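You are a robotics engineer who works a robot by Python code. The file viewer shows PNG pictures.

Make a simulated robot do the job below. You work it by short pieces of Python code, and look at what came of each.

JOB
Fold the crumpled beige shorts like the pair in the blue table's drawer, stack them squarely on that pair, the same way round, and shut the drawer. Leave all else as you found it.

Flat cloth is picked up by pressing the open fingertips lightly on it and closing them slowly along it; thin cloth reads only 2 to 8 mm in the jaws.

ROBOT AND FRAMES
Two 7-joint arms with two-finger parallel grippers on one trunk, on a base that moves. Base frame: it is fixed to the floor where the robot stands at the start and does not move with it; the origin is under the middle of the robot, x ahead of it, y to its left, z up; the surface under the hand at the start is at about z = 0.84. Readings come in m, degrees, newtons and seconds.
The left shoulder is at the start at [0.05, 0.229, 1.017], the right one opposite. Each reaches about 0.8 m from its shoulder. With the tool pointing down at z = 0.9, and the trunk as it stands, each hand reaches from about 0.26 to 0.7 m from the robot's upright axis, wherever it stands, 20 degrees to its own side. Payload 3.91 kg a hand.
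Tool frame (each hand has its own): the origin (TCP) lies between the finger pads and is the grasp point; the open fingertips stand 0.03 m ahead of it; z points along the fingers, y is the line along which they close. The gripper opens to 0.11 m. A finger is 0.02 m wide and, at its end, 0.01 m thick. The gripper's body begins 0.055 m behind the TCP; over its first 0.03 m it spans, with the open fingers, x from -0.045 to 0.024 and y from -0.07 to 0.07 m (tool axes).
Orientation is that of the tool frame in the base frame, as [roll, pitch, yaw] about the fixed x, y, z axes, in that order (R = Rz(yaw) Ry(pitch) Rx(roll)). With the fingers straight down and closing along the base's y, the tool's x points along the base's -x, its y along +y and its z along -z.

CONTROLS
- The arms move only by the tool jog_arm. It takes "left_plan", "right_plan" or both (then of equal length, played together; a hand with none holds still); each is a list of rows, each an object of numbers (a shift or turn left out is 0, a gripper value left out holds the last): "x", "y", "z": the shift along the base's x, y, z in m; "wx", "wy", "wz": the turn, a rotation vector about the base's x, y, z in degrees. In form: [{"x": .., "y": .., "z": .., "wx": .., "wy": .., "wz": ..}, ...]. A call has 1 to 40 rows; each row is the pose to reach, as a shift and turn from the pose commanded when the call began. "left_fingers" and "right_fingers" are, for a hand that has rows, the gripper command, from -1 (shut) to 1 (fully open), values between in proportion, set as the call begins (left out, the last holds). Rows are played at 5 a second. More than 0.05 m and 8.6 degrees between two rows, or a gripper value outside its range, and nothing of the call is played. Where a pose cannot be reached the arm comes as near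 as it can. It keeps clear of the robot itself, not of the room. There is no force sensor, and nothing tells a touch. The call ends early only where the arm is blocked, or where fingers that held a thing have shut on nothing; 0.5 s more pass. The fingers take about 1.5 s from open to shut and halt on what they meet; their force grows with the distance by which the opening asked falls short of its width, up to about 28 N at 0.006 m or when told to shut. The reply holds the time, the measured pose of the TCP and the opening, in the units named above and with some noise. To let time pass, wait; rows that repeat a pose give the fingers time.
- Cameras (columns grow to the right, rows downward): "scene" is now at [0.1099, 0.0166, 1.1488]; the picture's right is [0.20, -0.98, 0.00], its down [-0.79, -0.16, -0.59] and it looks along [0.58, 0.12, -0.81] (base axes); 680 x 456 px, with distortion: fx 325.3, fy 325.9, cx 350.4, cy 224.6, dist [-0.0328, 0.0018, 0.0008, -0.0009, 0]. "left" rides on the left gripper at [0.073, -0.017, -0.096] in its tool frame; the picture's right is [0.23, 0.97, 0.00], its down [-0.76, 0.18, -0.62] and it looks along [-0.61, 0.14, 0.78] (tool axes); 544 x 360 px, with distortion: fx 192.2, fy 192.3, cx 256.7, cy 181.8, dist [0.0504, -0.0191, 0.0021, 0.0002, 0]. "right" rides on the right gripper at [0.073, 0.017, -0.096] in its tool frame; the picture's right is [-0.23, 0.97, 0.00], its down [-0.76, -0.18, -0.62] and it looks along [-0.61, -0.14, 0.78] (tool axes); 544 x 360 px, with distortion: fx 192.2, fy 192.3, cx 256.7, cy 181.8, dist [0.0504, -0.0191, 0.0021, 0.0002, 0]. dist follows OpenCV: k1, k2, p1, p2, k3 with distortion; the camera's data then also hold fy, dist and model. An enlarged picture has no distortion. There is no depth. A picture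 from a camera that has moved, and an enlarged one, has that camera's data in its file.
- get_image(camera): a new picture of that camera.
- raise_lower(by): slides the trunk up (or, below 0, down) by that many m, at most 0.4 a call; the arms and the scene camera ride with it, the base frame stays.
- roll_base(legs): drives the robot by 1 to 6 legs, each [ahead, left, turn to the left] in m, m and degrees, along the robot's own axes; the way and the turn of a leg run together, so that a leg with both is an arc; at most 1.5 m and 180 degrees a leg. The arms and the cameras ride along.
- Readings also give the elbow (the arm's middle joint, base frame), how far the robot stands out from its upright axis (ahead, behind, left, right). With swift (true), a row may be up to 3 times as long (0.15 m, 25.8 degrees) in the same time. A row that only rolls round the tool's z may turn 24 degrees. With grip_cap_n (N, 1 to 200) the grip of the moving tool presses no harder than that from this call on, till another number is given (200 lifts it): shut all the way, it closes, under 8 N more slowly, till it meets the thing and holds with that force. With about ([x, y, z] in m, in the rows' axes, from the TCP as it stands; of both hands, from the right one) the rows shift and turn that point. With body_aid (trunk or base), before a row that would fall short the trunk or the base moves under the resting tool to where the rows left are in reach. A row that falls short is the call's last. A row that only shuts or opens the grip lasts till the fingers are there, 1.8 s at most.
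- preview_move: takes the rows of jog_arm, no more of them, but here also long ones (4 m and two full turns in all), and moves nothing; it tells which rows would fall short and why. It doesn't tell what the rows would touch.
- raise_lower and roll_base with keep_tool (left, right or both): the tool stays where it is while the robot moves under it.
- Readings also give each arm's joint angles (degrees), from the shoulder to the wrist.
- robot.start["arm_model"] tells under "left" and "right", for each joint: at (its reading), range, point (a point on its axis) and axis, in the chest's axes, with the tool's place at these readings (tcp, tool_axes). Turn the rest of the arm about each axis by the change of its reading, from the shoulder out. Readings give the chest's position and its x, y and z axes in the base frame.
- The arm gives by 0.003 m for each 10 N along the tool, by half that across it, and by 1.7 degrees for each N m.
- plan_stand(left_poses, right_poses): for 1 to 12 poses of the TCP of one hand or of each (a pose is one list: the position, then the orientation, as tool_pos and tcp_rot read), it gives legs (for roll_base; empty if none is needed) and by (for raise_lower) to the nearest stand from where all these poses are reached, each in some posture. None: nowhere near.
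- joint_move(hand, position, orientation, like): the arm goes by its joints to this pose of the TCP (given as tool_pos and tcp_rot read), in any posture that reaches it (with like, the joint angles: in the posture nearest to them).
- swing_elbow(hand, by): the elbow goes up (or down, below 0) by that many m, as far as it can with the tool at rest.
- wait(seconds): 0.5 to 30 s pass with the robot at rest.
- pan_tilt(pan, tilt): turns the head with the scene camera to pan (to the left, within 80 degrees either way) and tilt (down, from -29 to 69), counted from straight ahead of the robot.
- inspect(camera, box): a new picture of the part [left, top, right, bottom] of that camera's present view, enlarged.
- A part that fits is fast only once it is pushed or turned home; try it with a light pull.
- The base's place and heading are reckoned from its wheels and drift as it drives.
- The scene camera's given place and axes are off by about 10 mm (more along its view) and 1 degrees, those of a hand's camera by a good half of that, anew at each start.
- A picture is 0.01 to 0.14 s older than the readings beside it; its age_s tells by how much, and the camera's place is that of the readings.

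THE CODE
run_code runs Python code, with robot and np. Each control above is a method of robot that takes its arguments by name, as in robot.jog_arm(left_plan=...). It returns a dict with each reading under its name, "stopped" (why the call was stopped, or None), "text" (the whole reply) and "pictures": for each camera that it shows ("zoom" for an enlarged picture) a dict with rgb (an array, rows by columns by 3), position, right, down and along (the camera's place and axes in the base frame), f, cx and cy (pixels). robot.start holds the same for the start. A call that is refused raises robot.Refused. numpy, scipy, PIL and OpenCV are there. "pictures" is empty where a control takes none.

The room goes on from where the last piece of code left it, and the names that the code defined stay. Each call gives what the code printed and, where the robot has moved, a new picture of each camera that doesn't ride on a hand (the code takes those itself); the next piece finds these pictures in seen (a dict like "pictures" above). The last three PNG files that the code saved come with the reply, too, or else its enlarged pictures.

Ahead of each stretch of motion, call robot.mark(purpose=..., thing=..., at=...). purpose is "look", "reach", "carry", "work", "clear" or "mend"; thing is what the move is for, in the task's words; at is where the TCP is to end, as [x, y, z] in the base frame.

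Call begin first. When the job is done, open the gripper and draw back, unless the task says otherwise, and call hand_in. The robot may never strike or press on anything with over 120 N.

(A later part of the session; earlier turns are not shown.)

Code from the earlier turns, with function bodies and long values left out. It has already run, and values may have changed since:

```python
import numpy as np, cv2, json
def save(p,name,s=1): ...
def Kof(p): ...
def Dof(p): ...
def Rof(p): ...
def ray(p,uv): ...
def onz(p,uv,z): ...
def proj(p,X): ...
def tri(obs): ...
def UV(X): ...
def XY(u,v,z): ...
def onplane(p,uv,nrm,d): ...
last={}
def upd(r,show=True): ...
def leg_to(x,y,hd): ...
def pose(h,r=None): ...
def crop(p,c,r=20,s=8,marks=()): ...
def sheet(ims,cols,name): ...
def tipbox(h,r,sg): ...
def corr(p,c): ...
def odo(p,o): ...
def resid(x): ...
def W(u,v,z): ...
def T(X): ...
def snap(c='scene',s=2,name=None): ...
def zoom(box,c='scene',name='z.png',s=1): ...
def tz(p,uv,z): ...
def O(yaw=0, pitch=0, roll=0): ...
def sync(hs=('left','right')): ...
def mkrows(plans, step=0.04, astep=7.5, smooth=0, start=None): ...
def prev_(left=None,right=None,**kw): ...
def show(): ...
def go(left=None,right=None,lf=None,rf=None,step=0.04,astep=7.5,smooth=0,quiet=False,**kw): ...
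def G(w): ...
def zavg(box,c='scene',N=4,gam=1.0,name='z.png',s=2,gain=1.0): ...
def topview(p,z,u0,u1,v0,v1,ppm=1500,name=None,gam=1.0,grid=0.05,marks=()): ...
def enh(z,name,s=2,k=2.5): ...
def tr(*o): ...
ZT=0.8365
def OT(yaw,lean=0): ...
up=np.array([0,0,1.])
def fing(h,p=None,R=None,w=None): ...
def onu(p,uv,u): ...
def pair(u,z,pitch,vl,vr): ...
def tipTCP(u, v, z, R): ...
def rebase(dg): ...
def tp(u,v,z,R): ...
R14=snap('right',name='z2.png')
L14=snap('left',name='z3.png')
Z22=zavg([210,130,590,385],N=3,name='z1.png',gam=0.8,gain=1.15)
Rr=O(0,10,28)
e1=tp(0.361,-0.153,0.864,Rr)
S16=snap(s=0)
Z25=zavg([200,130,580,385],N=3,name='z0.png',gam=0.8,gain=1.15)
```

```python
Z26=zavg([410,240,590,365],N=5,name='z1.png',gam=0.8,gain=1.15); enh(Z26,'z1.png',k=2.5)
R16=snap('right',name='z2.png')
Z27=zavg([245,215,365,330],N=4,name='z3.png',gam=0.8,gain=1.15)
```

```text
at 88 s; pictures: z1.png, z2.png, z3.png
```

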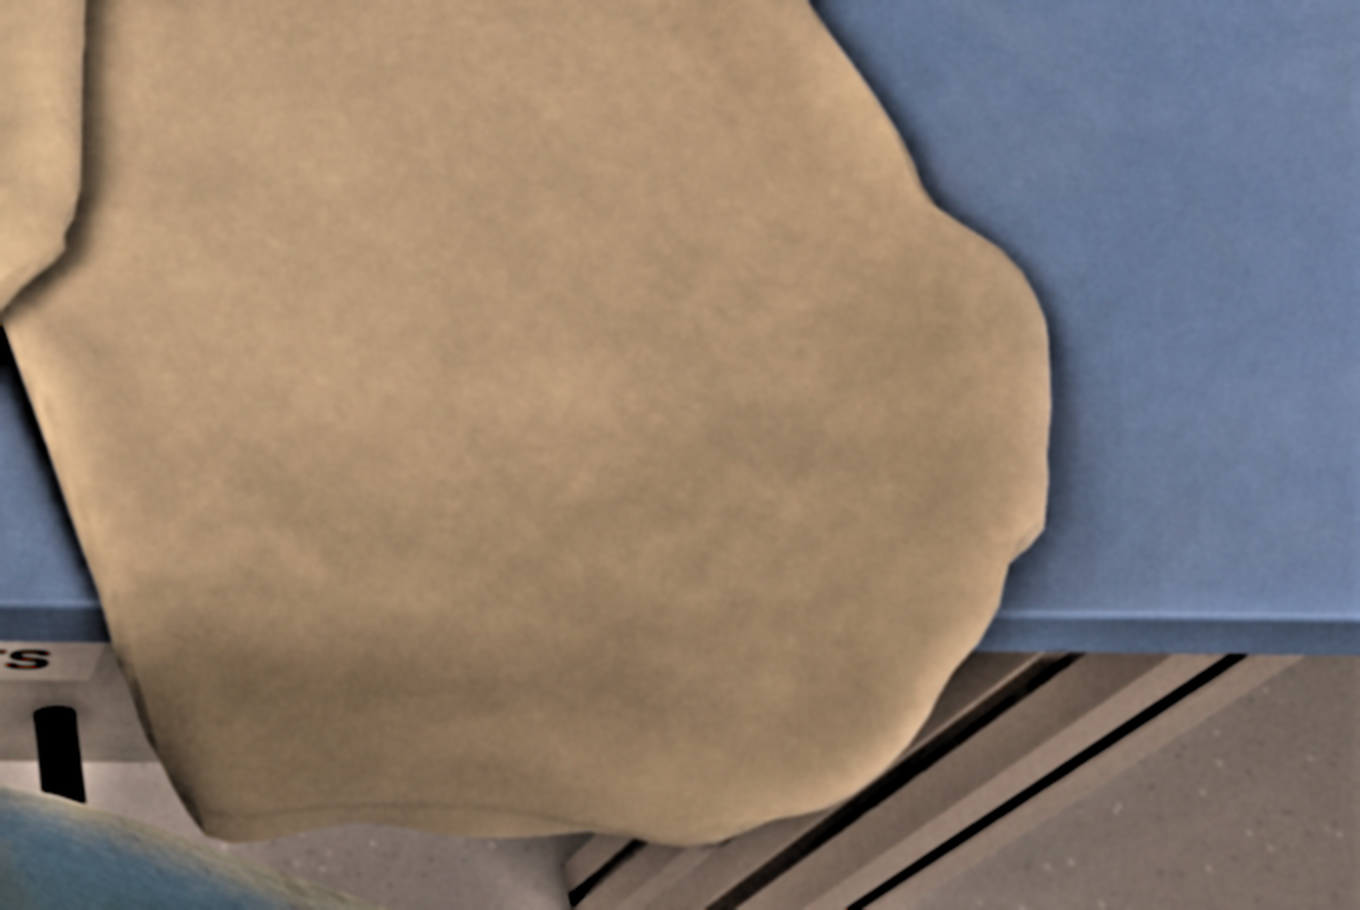

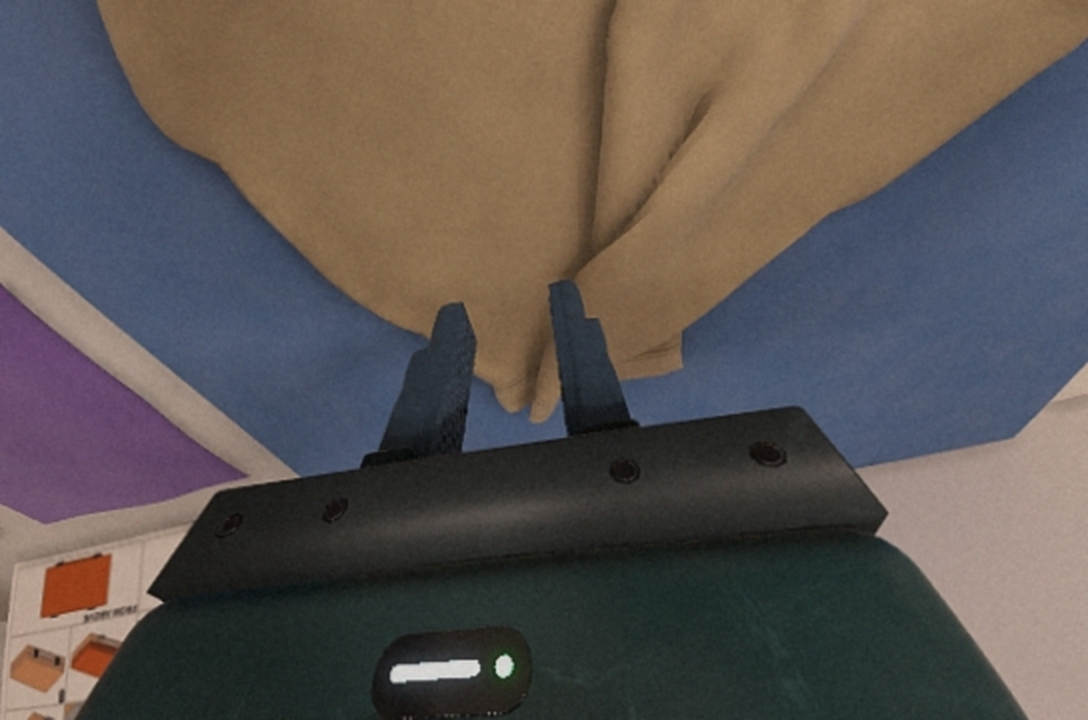

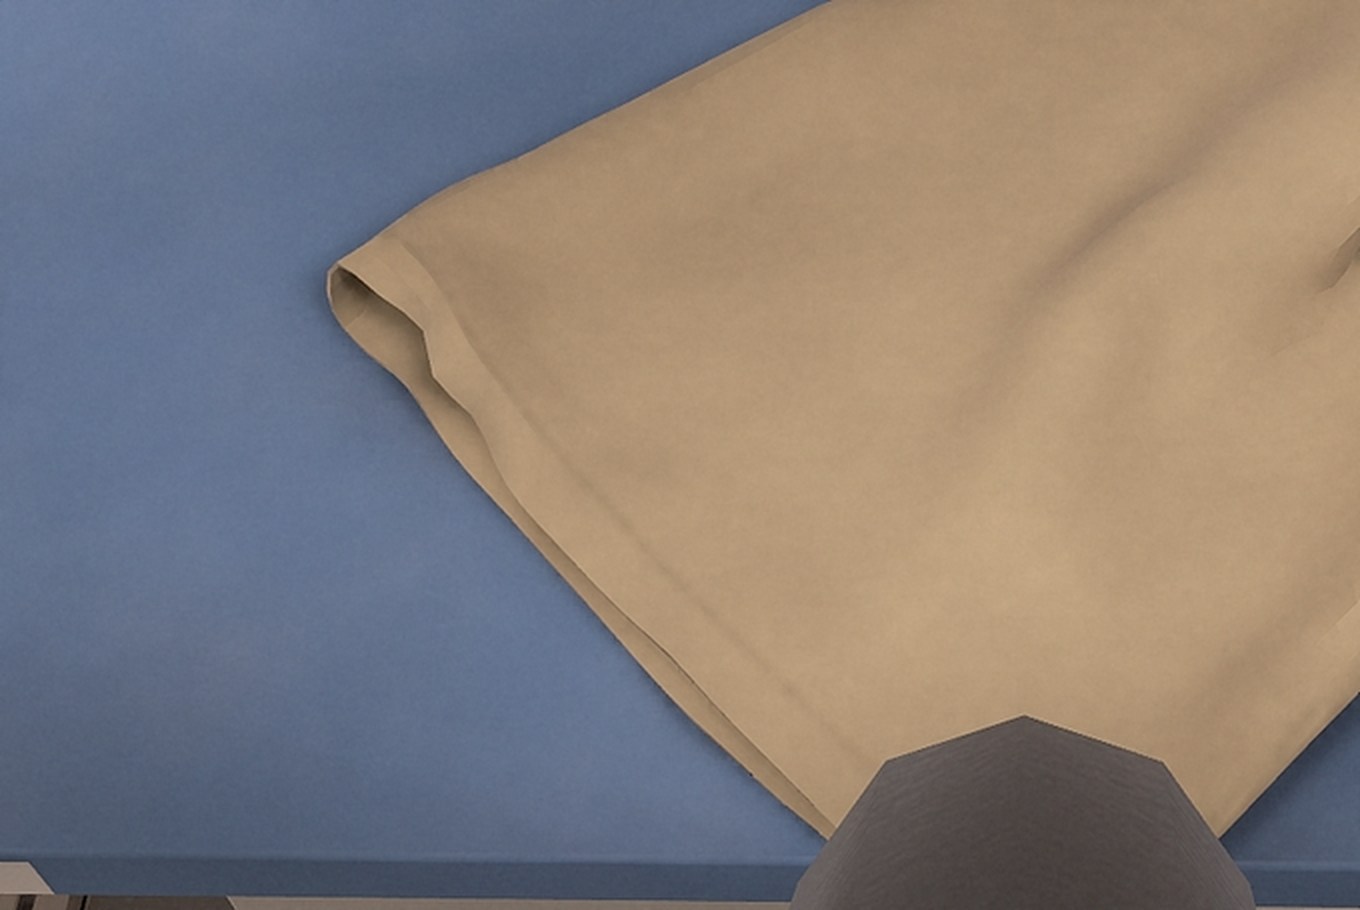

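```python
Rg=O(0,15); zg=Rg.apply([0,0,1]); a=tipTCP(0.140,0.213,0.8395,Rg)
lp=[(W(0.02,0.43,1.10),O(-10))]; rp=[(a-0.055*zg,Rg)]
r=prev_(lp,rp)
if 'every row' in r['text']:
    go(lp,rp,rf=G(0.065),smooth=1)
    R17=snap('right',name='z1.png')
    topview(R17,0.845,0.05,0.23,0.1,0.3,ppm=4000,name='z2.png',marks=fing('right',a,Rg),grid=0.02,gam=0.8)
```

```text
10 every row is in reach
t 90.1 stopped None chest z 1.258
  left [0.0188 0.4293 1.1002] err [-0.0012 -0.0007  0.0002] 0.4 w 0.0803 q [76.4, 86.0, -69.4, 120.5, 92.6, -96.3, 24.2] el [-0.2388  0.5817  1.2549]
  right [0.1172 0.2128 0.9245] err [-0.0008 -0.0002  0.0003] 0.2 w 0.0649 q [72.7, -17.5, -98.6, 59.6, -118.0, 76.9, -97.1] el [-0.005  -0.0717  1.169 ]
at 90 s; pictures: scene, z1.png, z2.png
```

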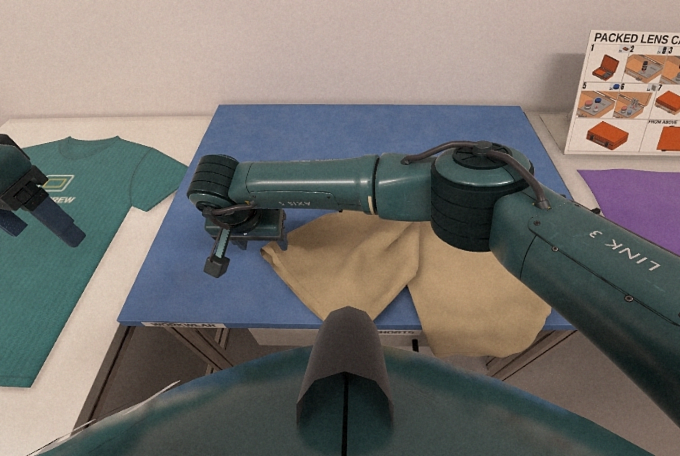

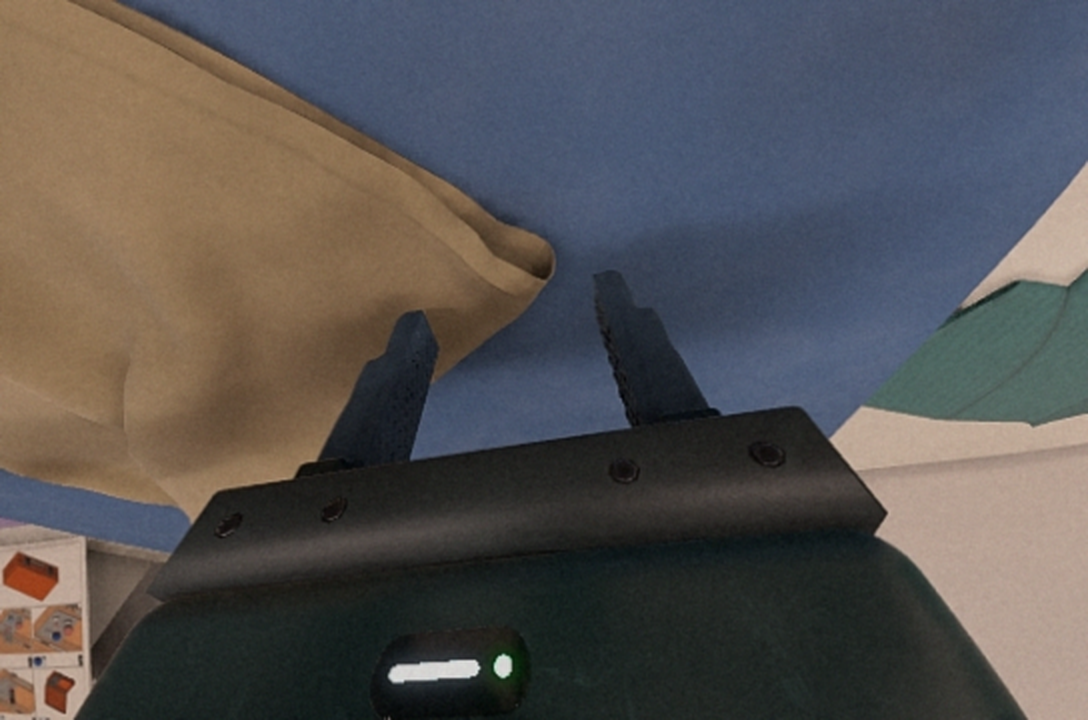

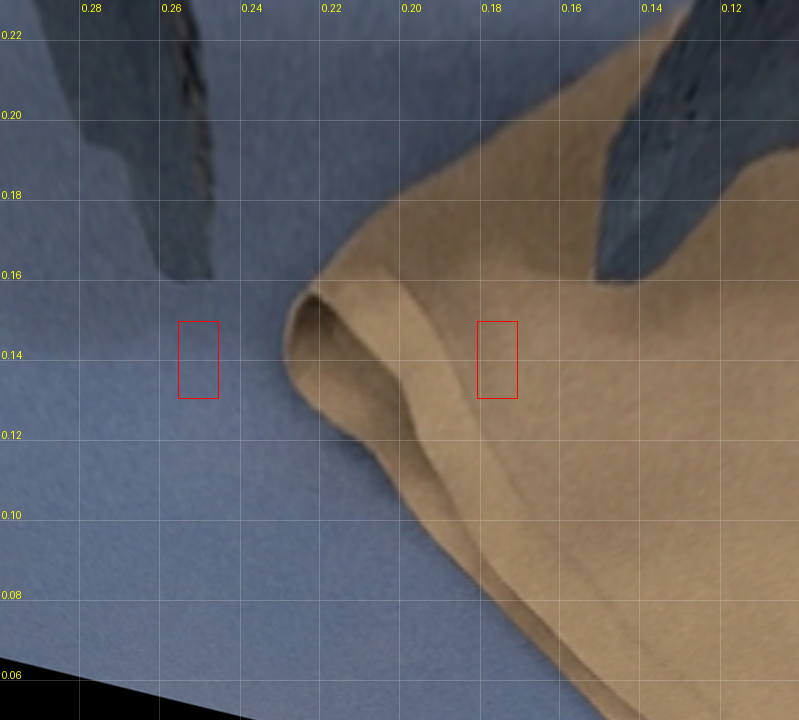

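```python
a=tipTCP(0.147,0.212,0.8395,Rg)
go(right=[(a-0.012*zg,Rg,2),(a,Rg,2)],quiet=True)
go(right=[(a,Rg)],rf=-1,grip_cap_n=10)
R17=snap('right',name='z2.png')
path=[tp(0.143,0.20,0.875,O(0,14)),tp(0.11,0.09,0.985,O(-8,10,4)),tp(0.06,-0.06,1.025,O(-20,5,8)),tp(0.01,-0.2,0.98,O(-32,0,12)),tp(-0.03,-0.295,0.895,O(-40,0,15))]
if 0.002<last['right_width']<0.02:
    r=prev_(right=path,step=0.03,smooth=1)
    if 'every row' in r['text']:
        robot.mark(purpose="work",thing="beige shorts (fold left leg over right leg)",at=path[-1][0].tolist())
        go(right=path,step=0.03,smooth=1,rf=-1,grip_cap_n=200)
        S18=snap(s=0); R18=snap('right',name='z3.png')
        Z28=zavg([260,140,600,368],N=3,name='z1.png',gam=0.8,gain=1.15)
```

```text
t 96.1 stopped None chest z 1.2579
  left [0.0185 0.4295 1.1003] err [-0.0015 -0.0005  0.0003] 0.5 w 0.0803 q [76.4, 86.0, -69.4, 120.5, 92.5, -96.3, 24.2] el [-0.2393  0.5827  1.2551]
  right [0.1385 0.2121 0.8733] err [-0.0007  0.0001  0.0022] 0.5 w 0.0042 q [67.4, -21.6, -101.7, 45.5, -118.9, 69.3, -104.0] el [-0.0223 -0.0515  1.1461]
25 every row is in reach
t 101.7 stopped None chest z 1.258
  left [0.0191 0.43   1.0998] err [-0.0009 -0.     -0.0002] 0.3 w 0.0803 q [76.3, 85.9, -69.4, 120.4, 92.5, -96.3, 24.7] el [-0.2388  0.5817  1.2549]
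  right [-0.0313 -0.3025  0.9243] err [-0.0013  0.0002  0.0003] 0.0 w 0.0042 q [56.3, 88.9, -87.4, 120.8, -92.9, 56.0, -111.5] el [-0.2585 -0.4934  1.2441]
at 102 s; pictures: scene, z2.png, z3.png, z1.png
```

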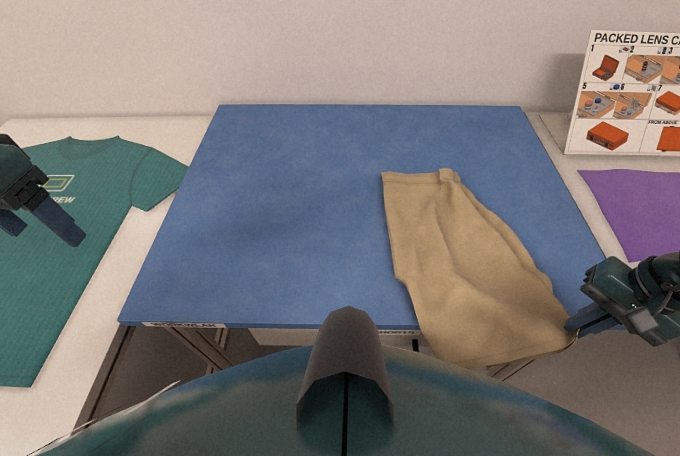

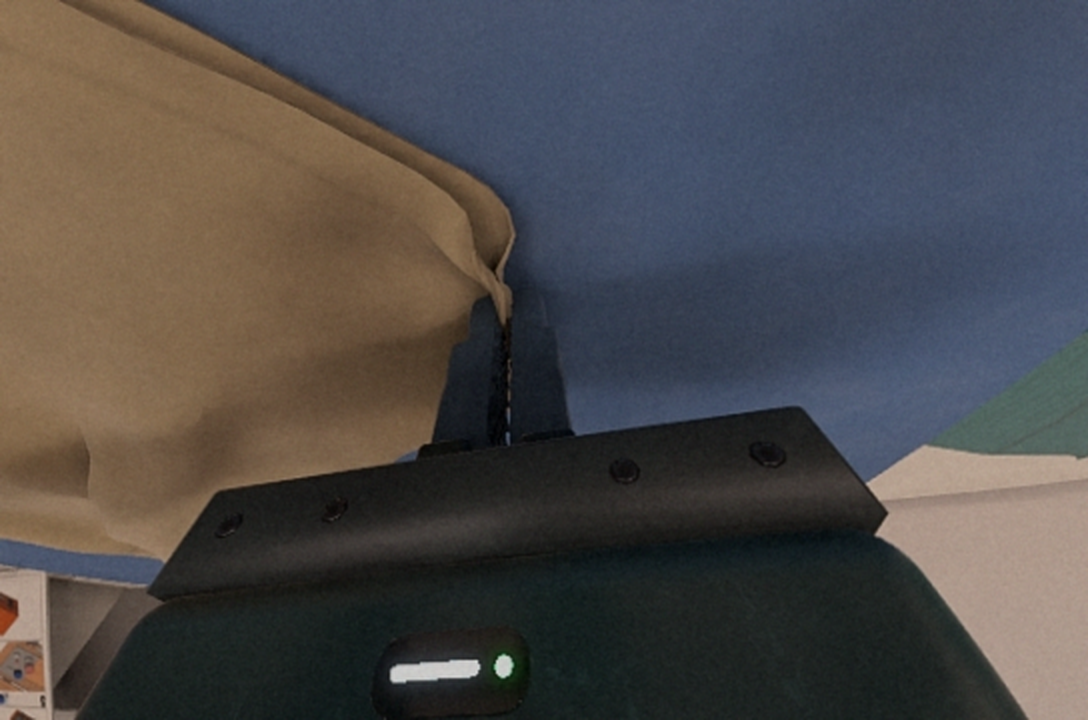

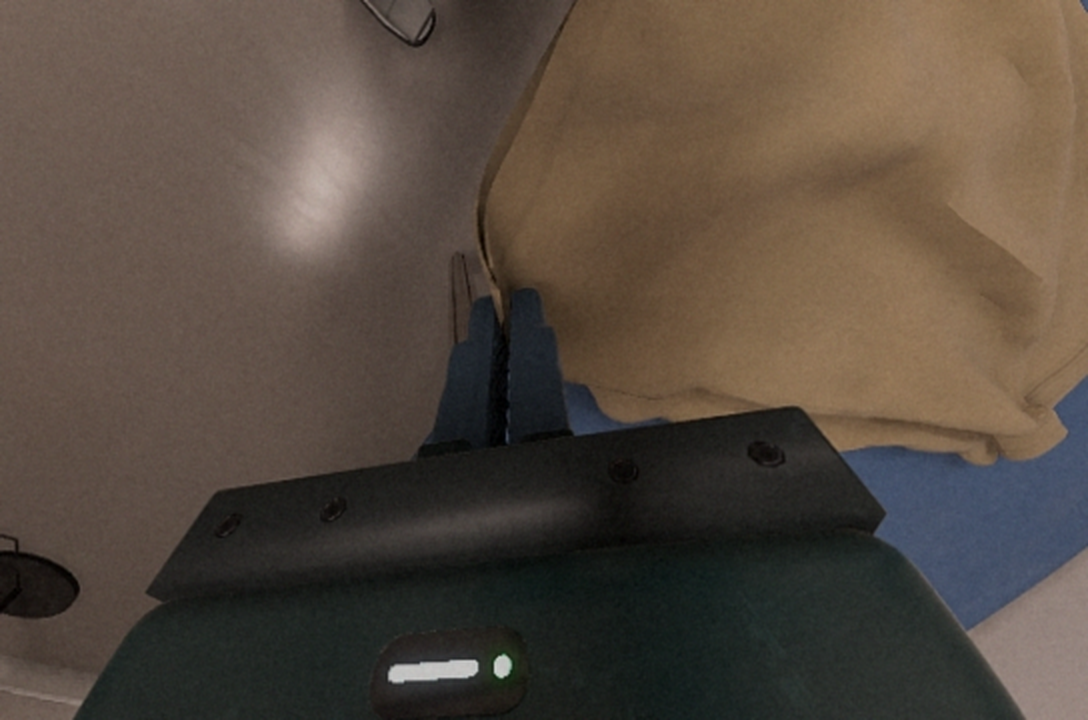

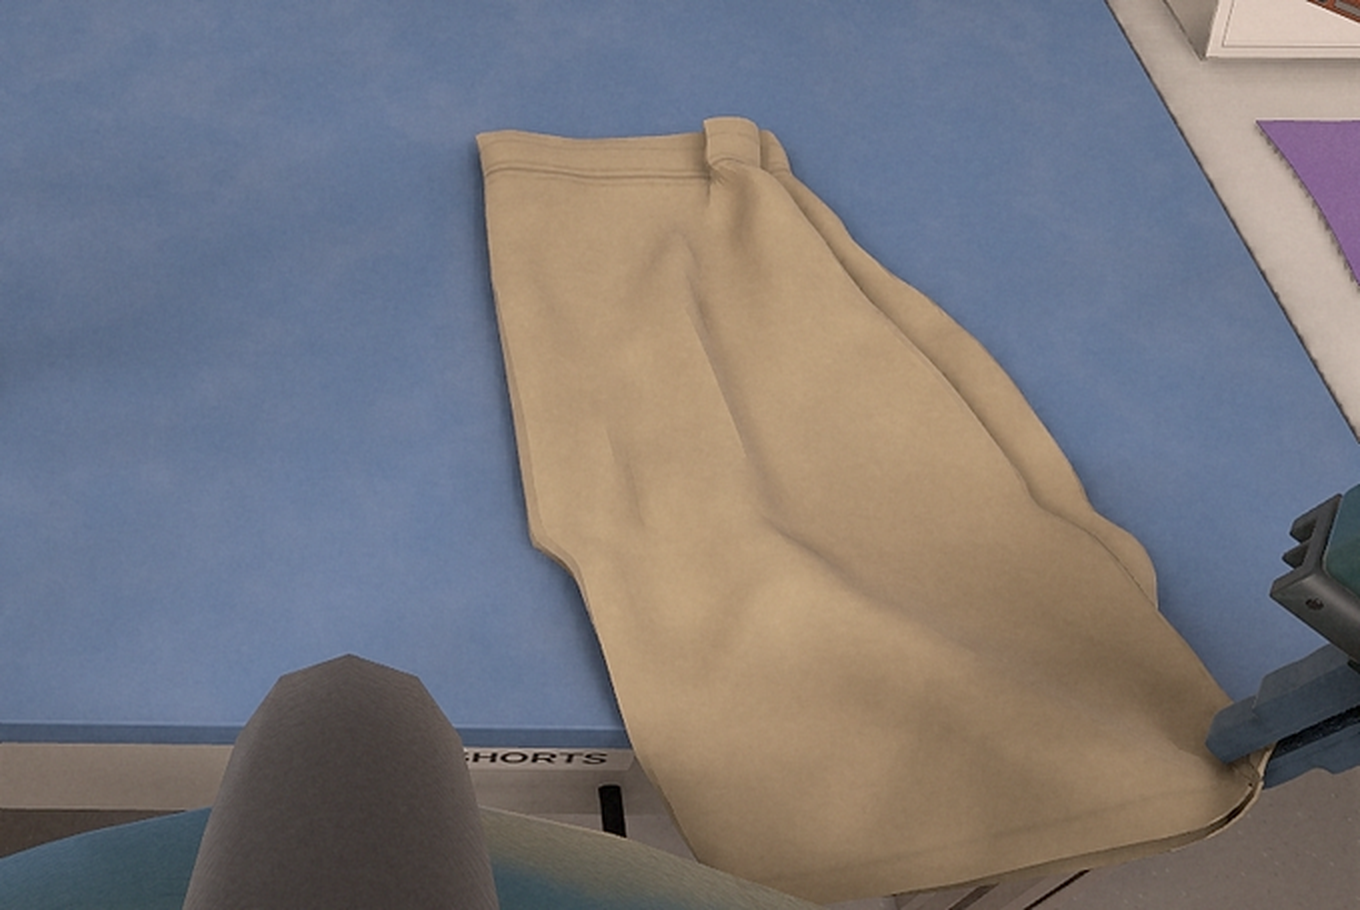

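```python
Rr=O(-40,0,15)
e1=tp(-0.035,-0.318,0.865,Rr)
go(right=[e1],step=0.015,quiet=True)
robot.mark(purpose="clear",thing="beige shorts (hem corner)",at=W(0.08,-0.33,1.02).tolist())
go(right=[e1],rf=G(0.04),quiet=True)
go(right=[(e1[0]-0.055*Rr.apply([0,0,1]),Rr),(W(0.10,-0.32,1.02),O(-10,5,0))],smooth=1,rf=G(0.07))
S19=snap(s=0); R19=snap('right',name='z2.png')
Z29=zavg([300,140,620,368],N=3,name='z0.png',gam=0.8,gain=1.15)
topview(Z29,0.848,-0.12,0.46,-0.42,0.1,ppm=1700,name='z1.png')
Z30=zavg([370,145,490,225],N=4,name='z3.png',gam=0.8,gain=1.15)
```

```text
t 106.1 stopped None chest z 1.2575
  left [0.0189 0.4298 1.1   ] err [-0.0011 -0.0002  0.    ] 0.3 w 0.0803 q [76.4, 85.9, -69.4, 120.4, 92.6, -96.3, 24.7] el [-0.2388  0.5817  1.2549]
  right [ 0.099  -0.32    1.0209] err [-0.001  -0.      0.0009] 0.2 w 0.0702 q [73.2, 72.9, -78.9, 108.0, -99.2, 82.6, -135.2] el [-0.1749 -0.4746  1.2289]
at 106 s; pictures: scene, z0.png, z1.png, z3.png
```

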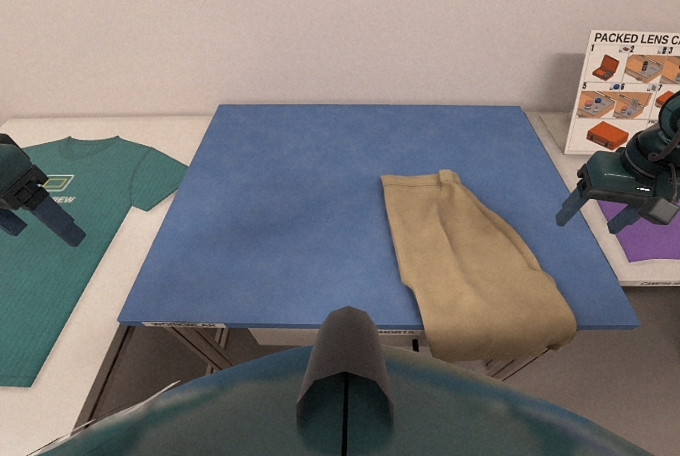

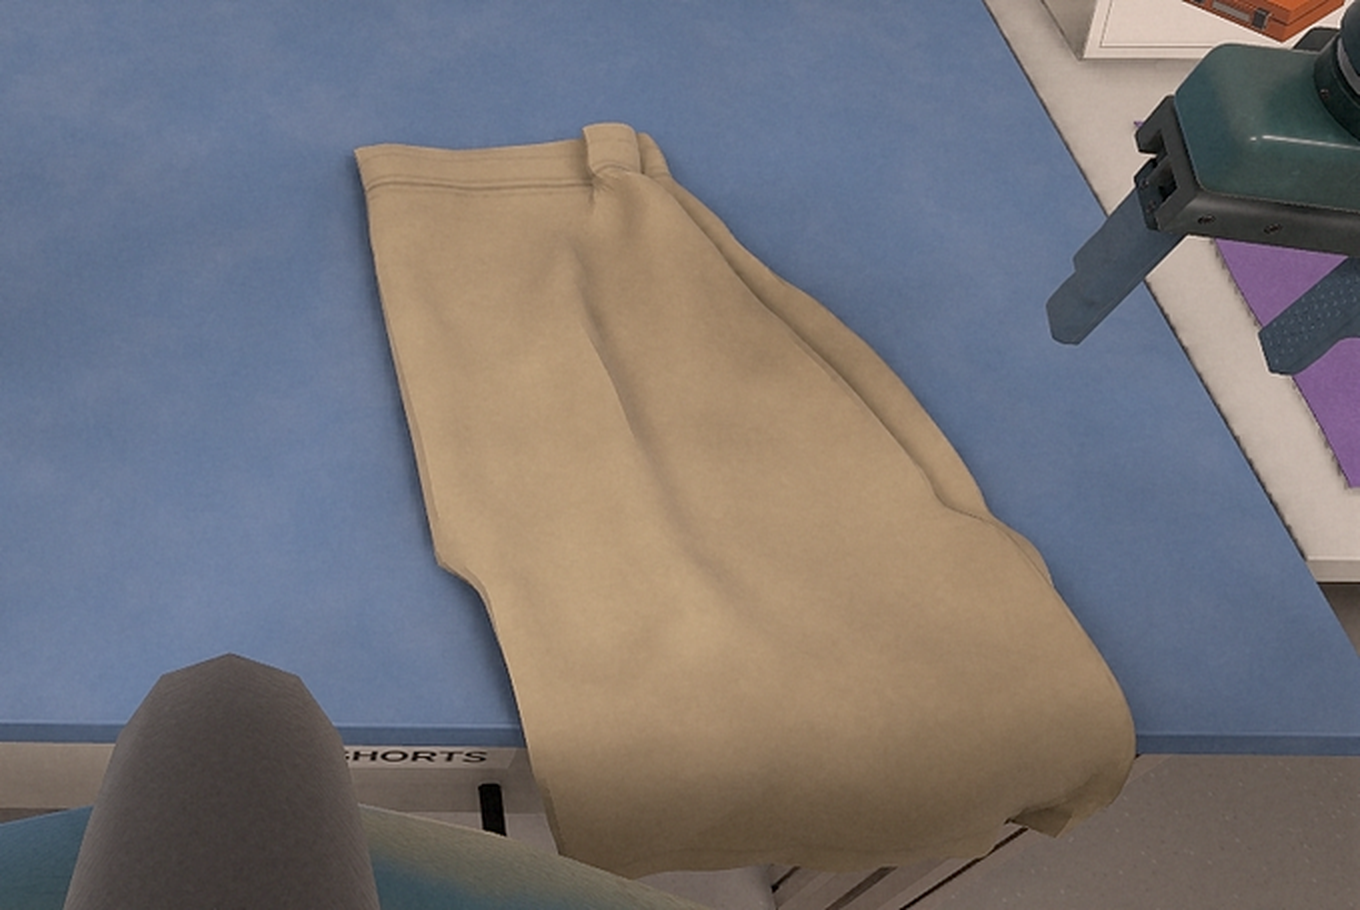

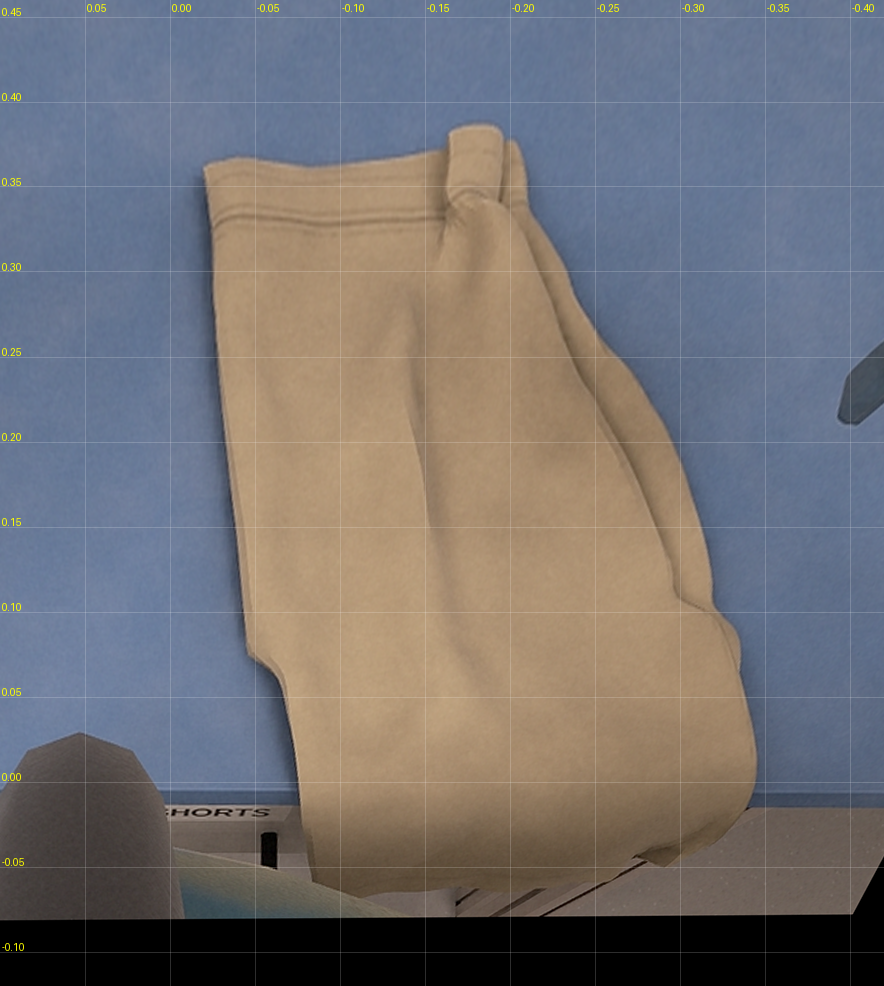

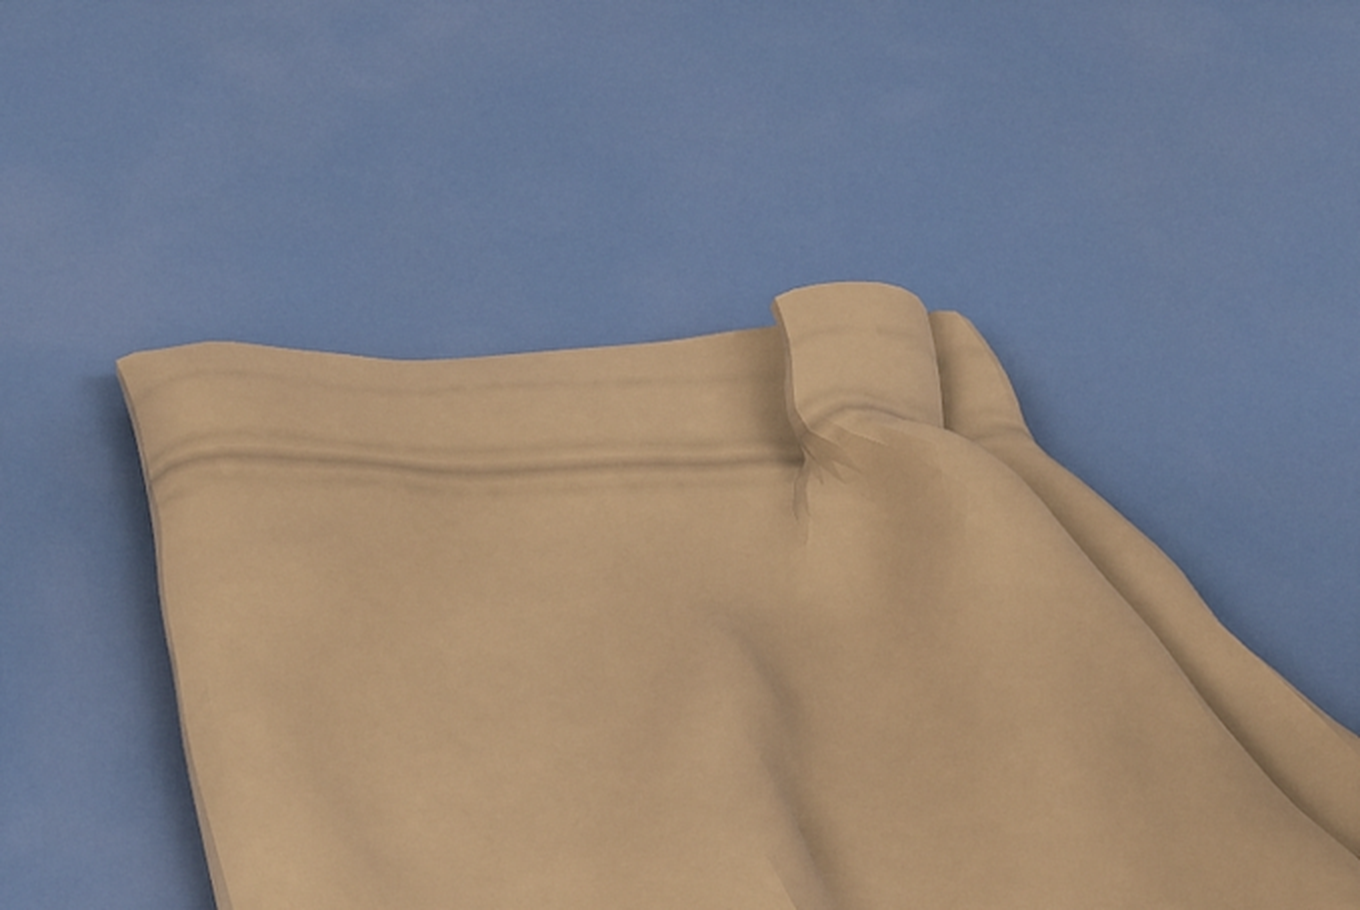

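```python
Rg=O(4,24); zg=Rg.apply([0,0,1]); a=tipTCP(0.351,-0.132,0.846,Rg)
rp=[(a-0.05*zg,Rg)]
r=prev_(right=rp+[(a,Rg)])
if 'every row' in r['text']:
    robot.mark(purpose="mend",thing="beige shorts (folded-back waist corner)",at=a.tolist())
    go(right=rp,rf=G(0.014),smooth=1)
    R20=snap('right',name='z1.png')
    ZR=zavg([180,100,330,200],'right',N=4,name='z3.png',gam=0.8,gain=1.2)
    topview(R20,0.85,0.27,0.43,-0.26,-0.06,ppm=4000,name='z2.png',marks=fing('right',a,Rg),grid=0.02,gam=0.8)
```

```text
10 every row is in reach
t 108.2 stopped None chest z 1.2576
  left [0.019  0.4297 1.1   ] err [-0.001  -0.0003  0.    ] 0.3 w 0.0803 q [76.4, 85.9, -69.4, 120.4, 92.5, -96.3, 24.7] el [-0.2379  0.5822  1.255 ]
  right [ 0.3178 -0.1313  0.923 ] err [-0.0007  0.0007 -0.0001] 0.1 w 0.0141 q [69.7, 23.9, -83.7, 60.2, -121.2, 60.4, -141.7] el [-0.0067 -0.2913  1.159 ]
at 108 s; pictures: scene, z1.png, z3.png, z2.png
```

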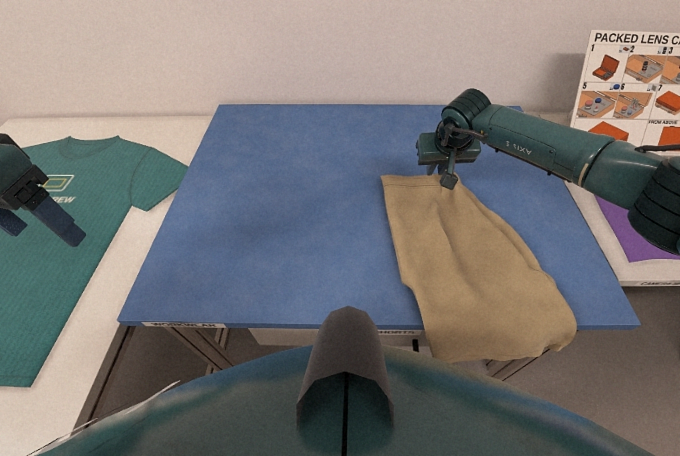

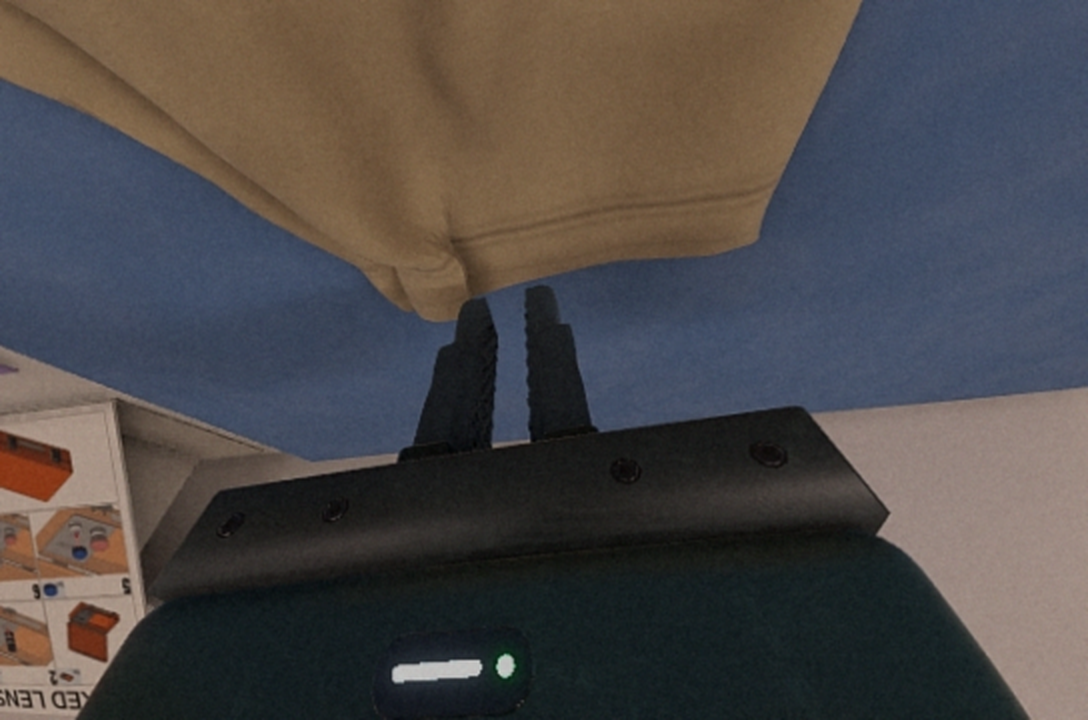

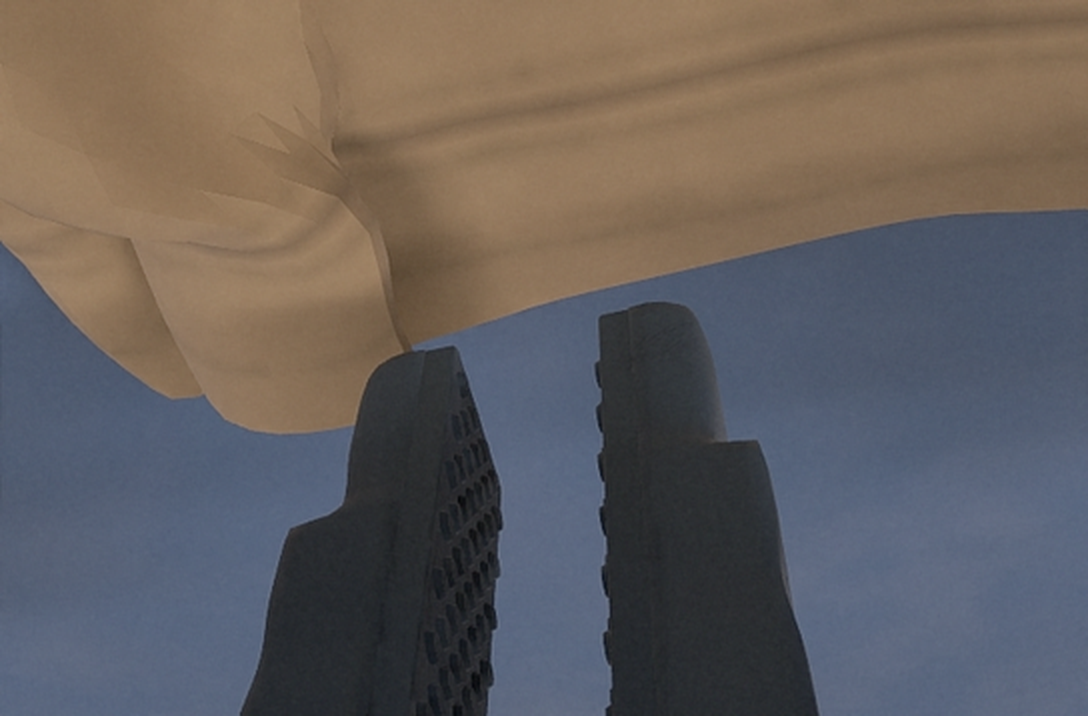

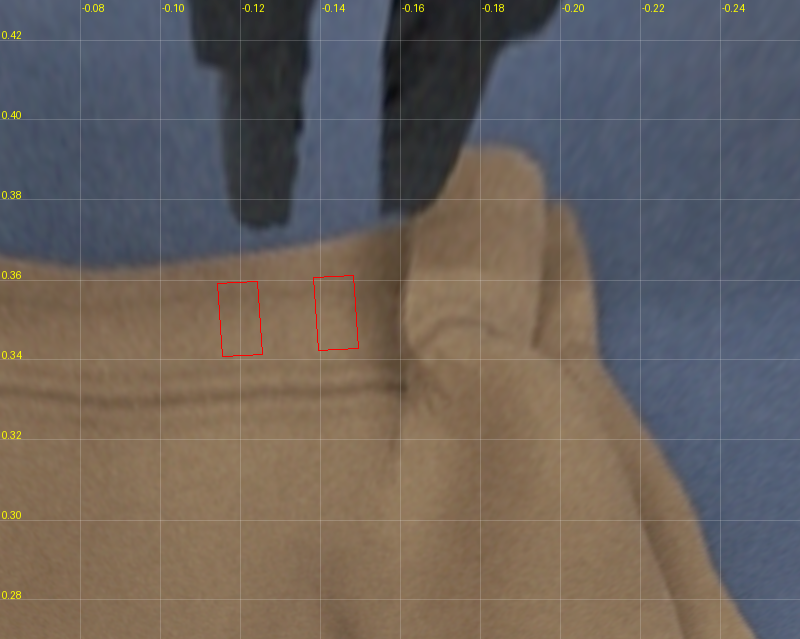

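```python
a=tipTCP(0.352,-0.129,0.8455,Rg)
go(right=[(a-0.012*zg,Rg,2),(a,Rg,2)])
R20=snap('right',name='z1.png')
```

```text
t 109.3 stopped None chest z 1.2576
  left [0.0189 0.4299 1.1   ] err [-0.0011 -0.0001  0.    ] 0.3 w 0.0803 q [76.4, 85.9, -69.4, 120.4, 92.6, -96.3, 24.7] el [-0.2386  0.5818  1.2552]
  right [ 0.3381 -0.129   0.8777] err [-0.0017 -0.      0.0007] 0.2 w 0.0141 q [66.8, 15.7, -83.7, 43.1, -119.3, 53.0, -149.5] el [-0.0004 -0.2487  1.1398]
at 109 s; pictures: scene, z1.png
```

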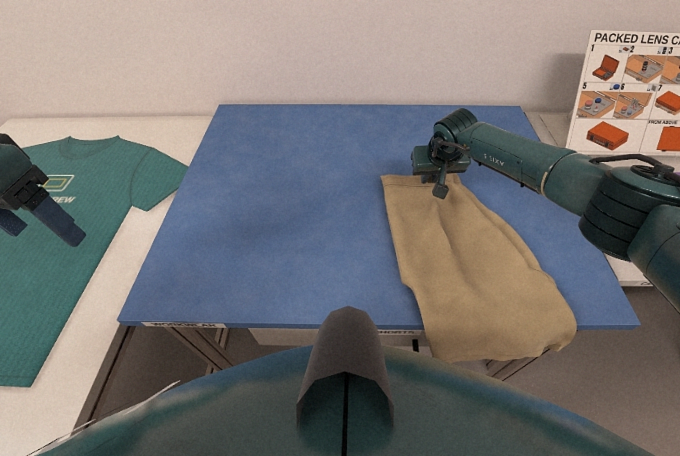

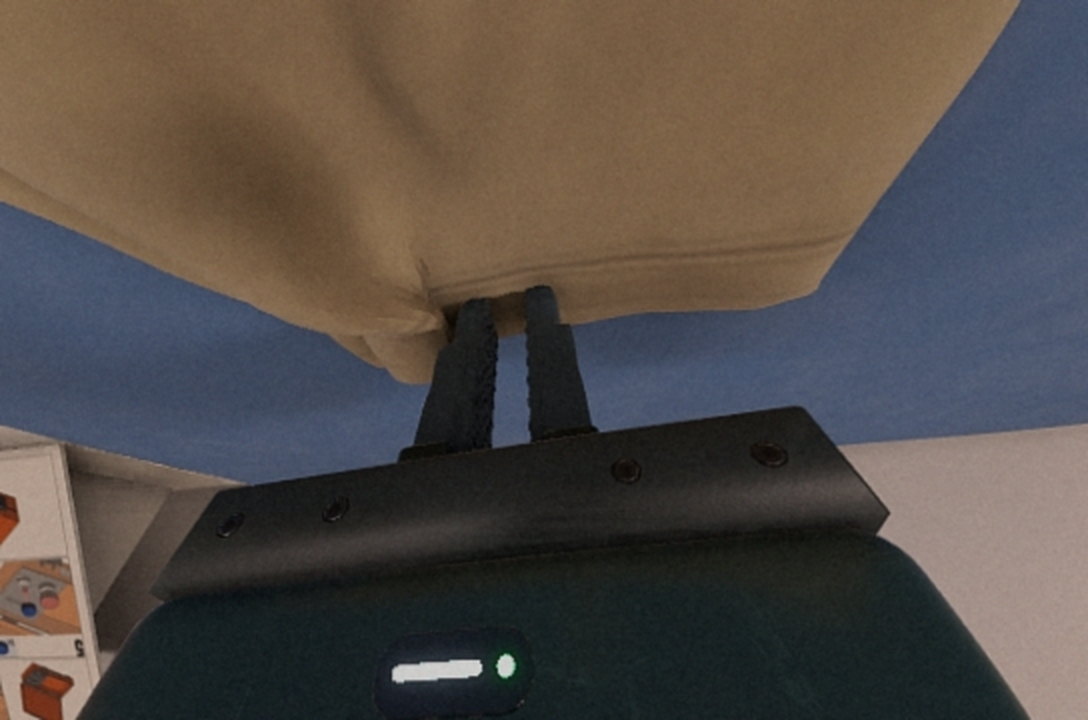

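```python
R2_=O(4,24,-1.0); yv=Rg.apply([0,1,0])
b=a-0.044*yv-0.0007*up
go(right=[(b,R2_,6)],rf=G(0.104))
R21=snap('right',name='z1.png')
go(right=[(b-0.05*zg,Rg,2),(W(0.18,-0.27,1.0),O(-45,5))],smooth=1,rf=G(0.07),quiet=True)
S21=snap(s=0)
Z31=zavg([300,140,620,368],N=3,name='z0.png',gam=0.8,gain=1.15)
R22=snap('right',name='z2.png')
Z30=zavg([370,145,490,225],N=4,name='z3.png',gam=0.8,gain=1.15)
```

```text
t 110.8 stopped None chest z 1.2576
  left [0.0189 0.4302 1.1   ] err [-0.0011  0.0002  0.    ] 0.4 w 0.0803 q [76.4, 85.9, -69.4, 120.4, 92.6, -96.3, 24.7] el [-0.2386  0.5818  1.2552]
  right [ 0.3414 -0.172   0.8785] err [-0.0012  0.0009  0.001 ] 0.3 w 0.1038 q [66.8, 19.5, -83.3, 42.9, -117.4, 52.0, -154.1] el [-0.0057 -0.2686  1.1419]
at 113 s; pictures: scene, z0.png, z2.png, z3.png
```

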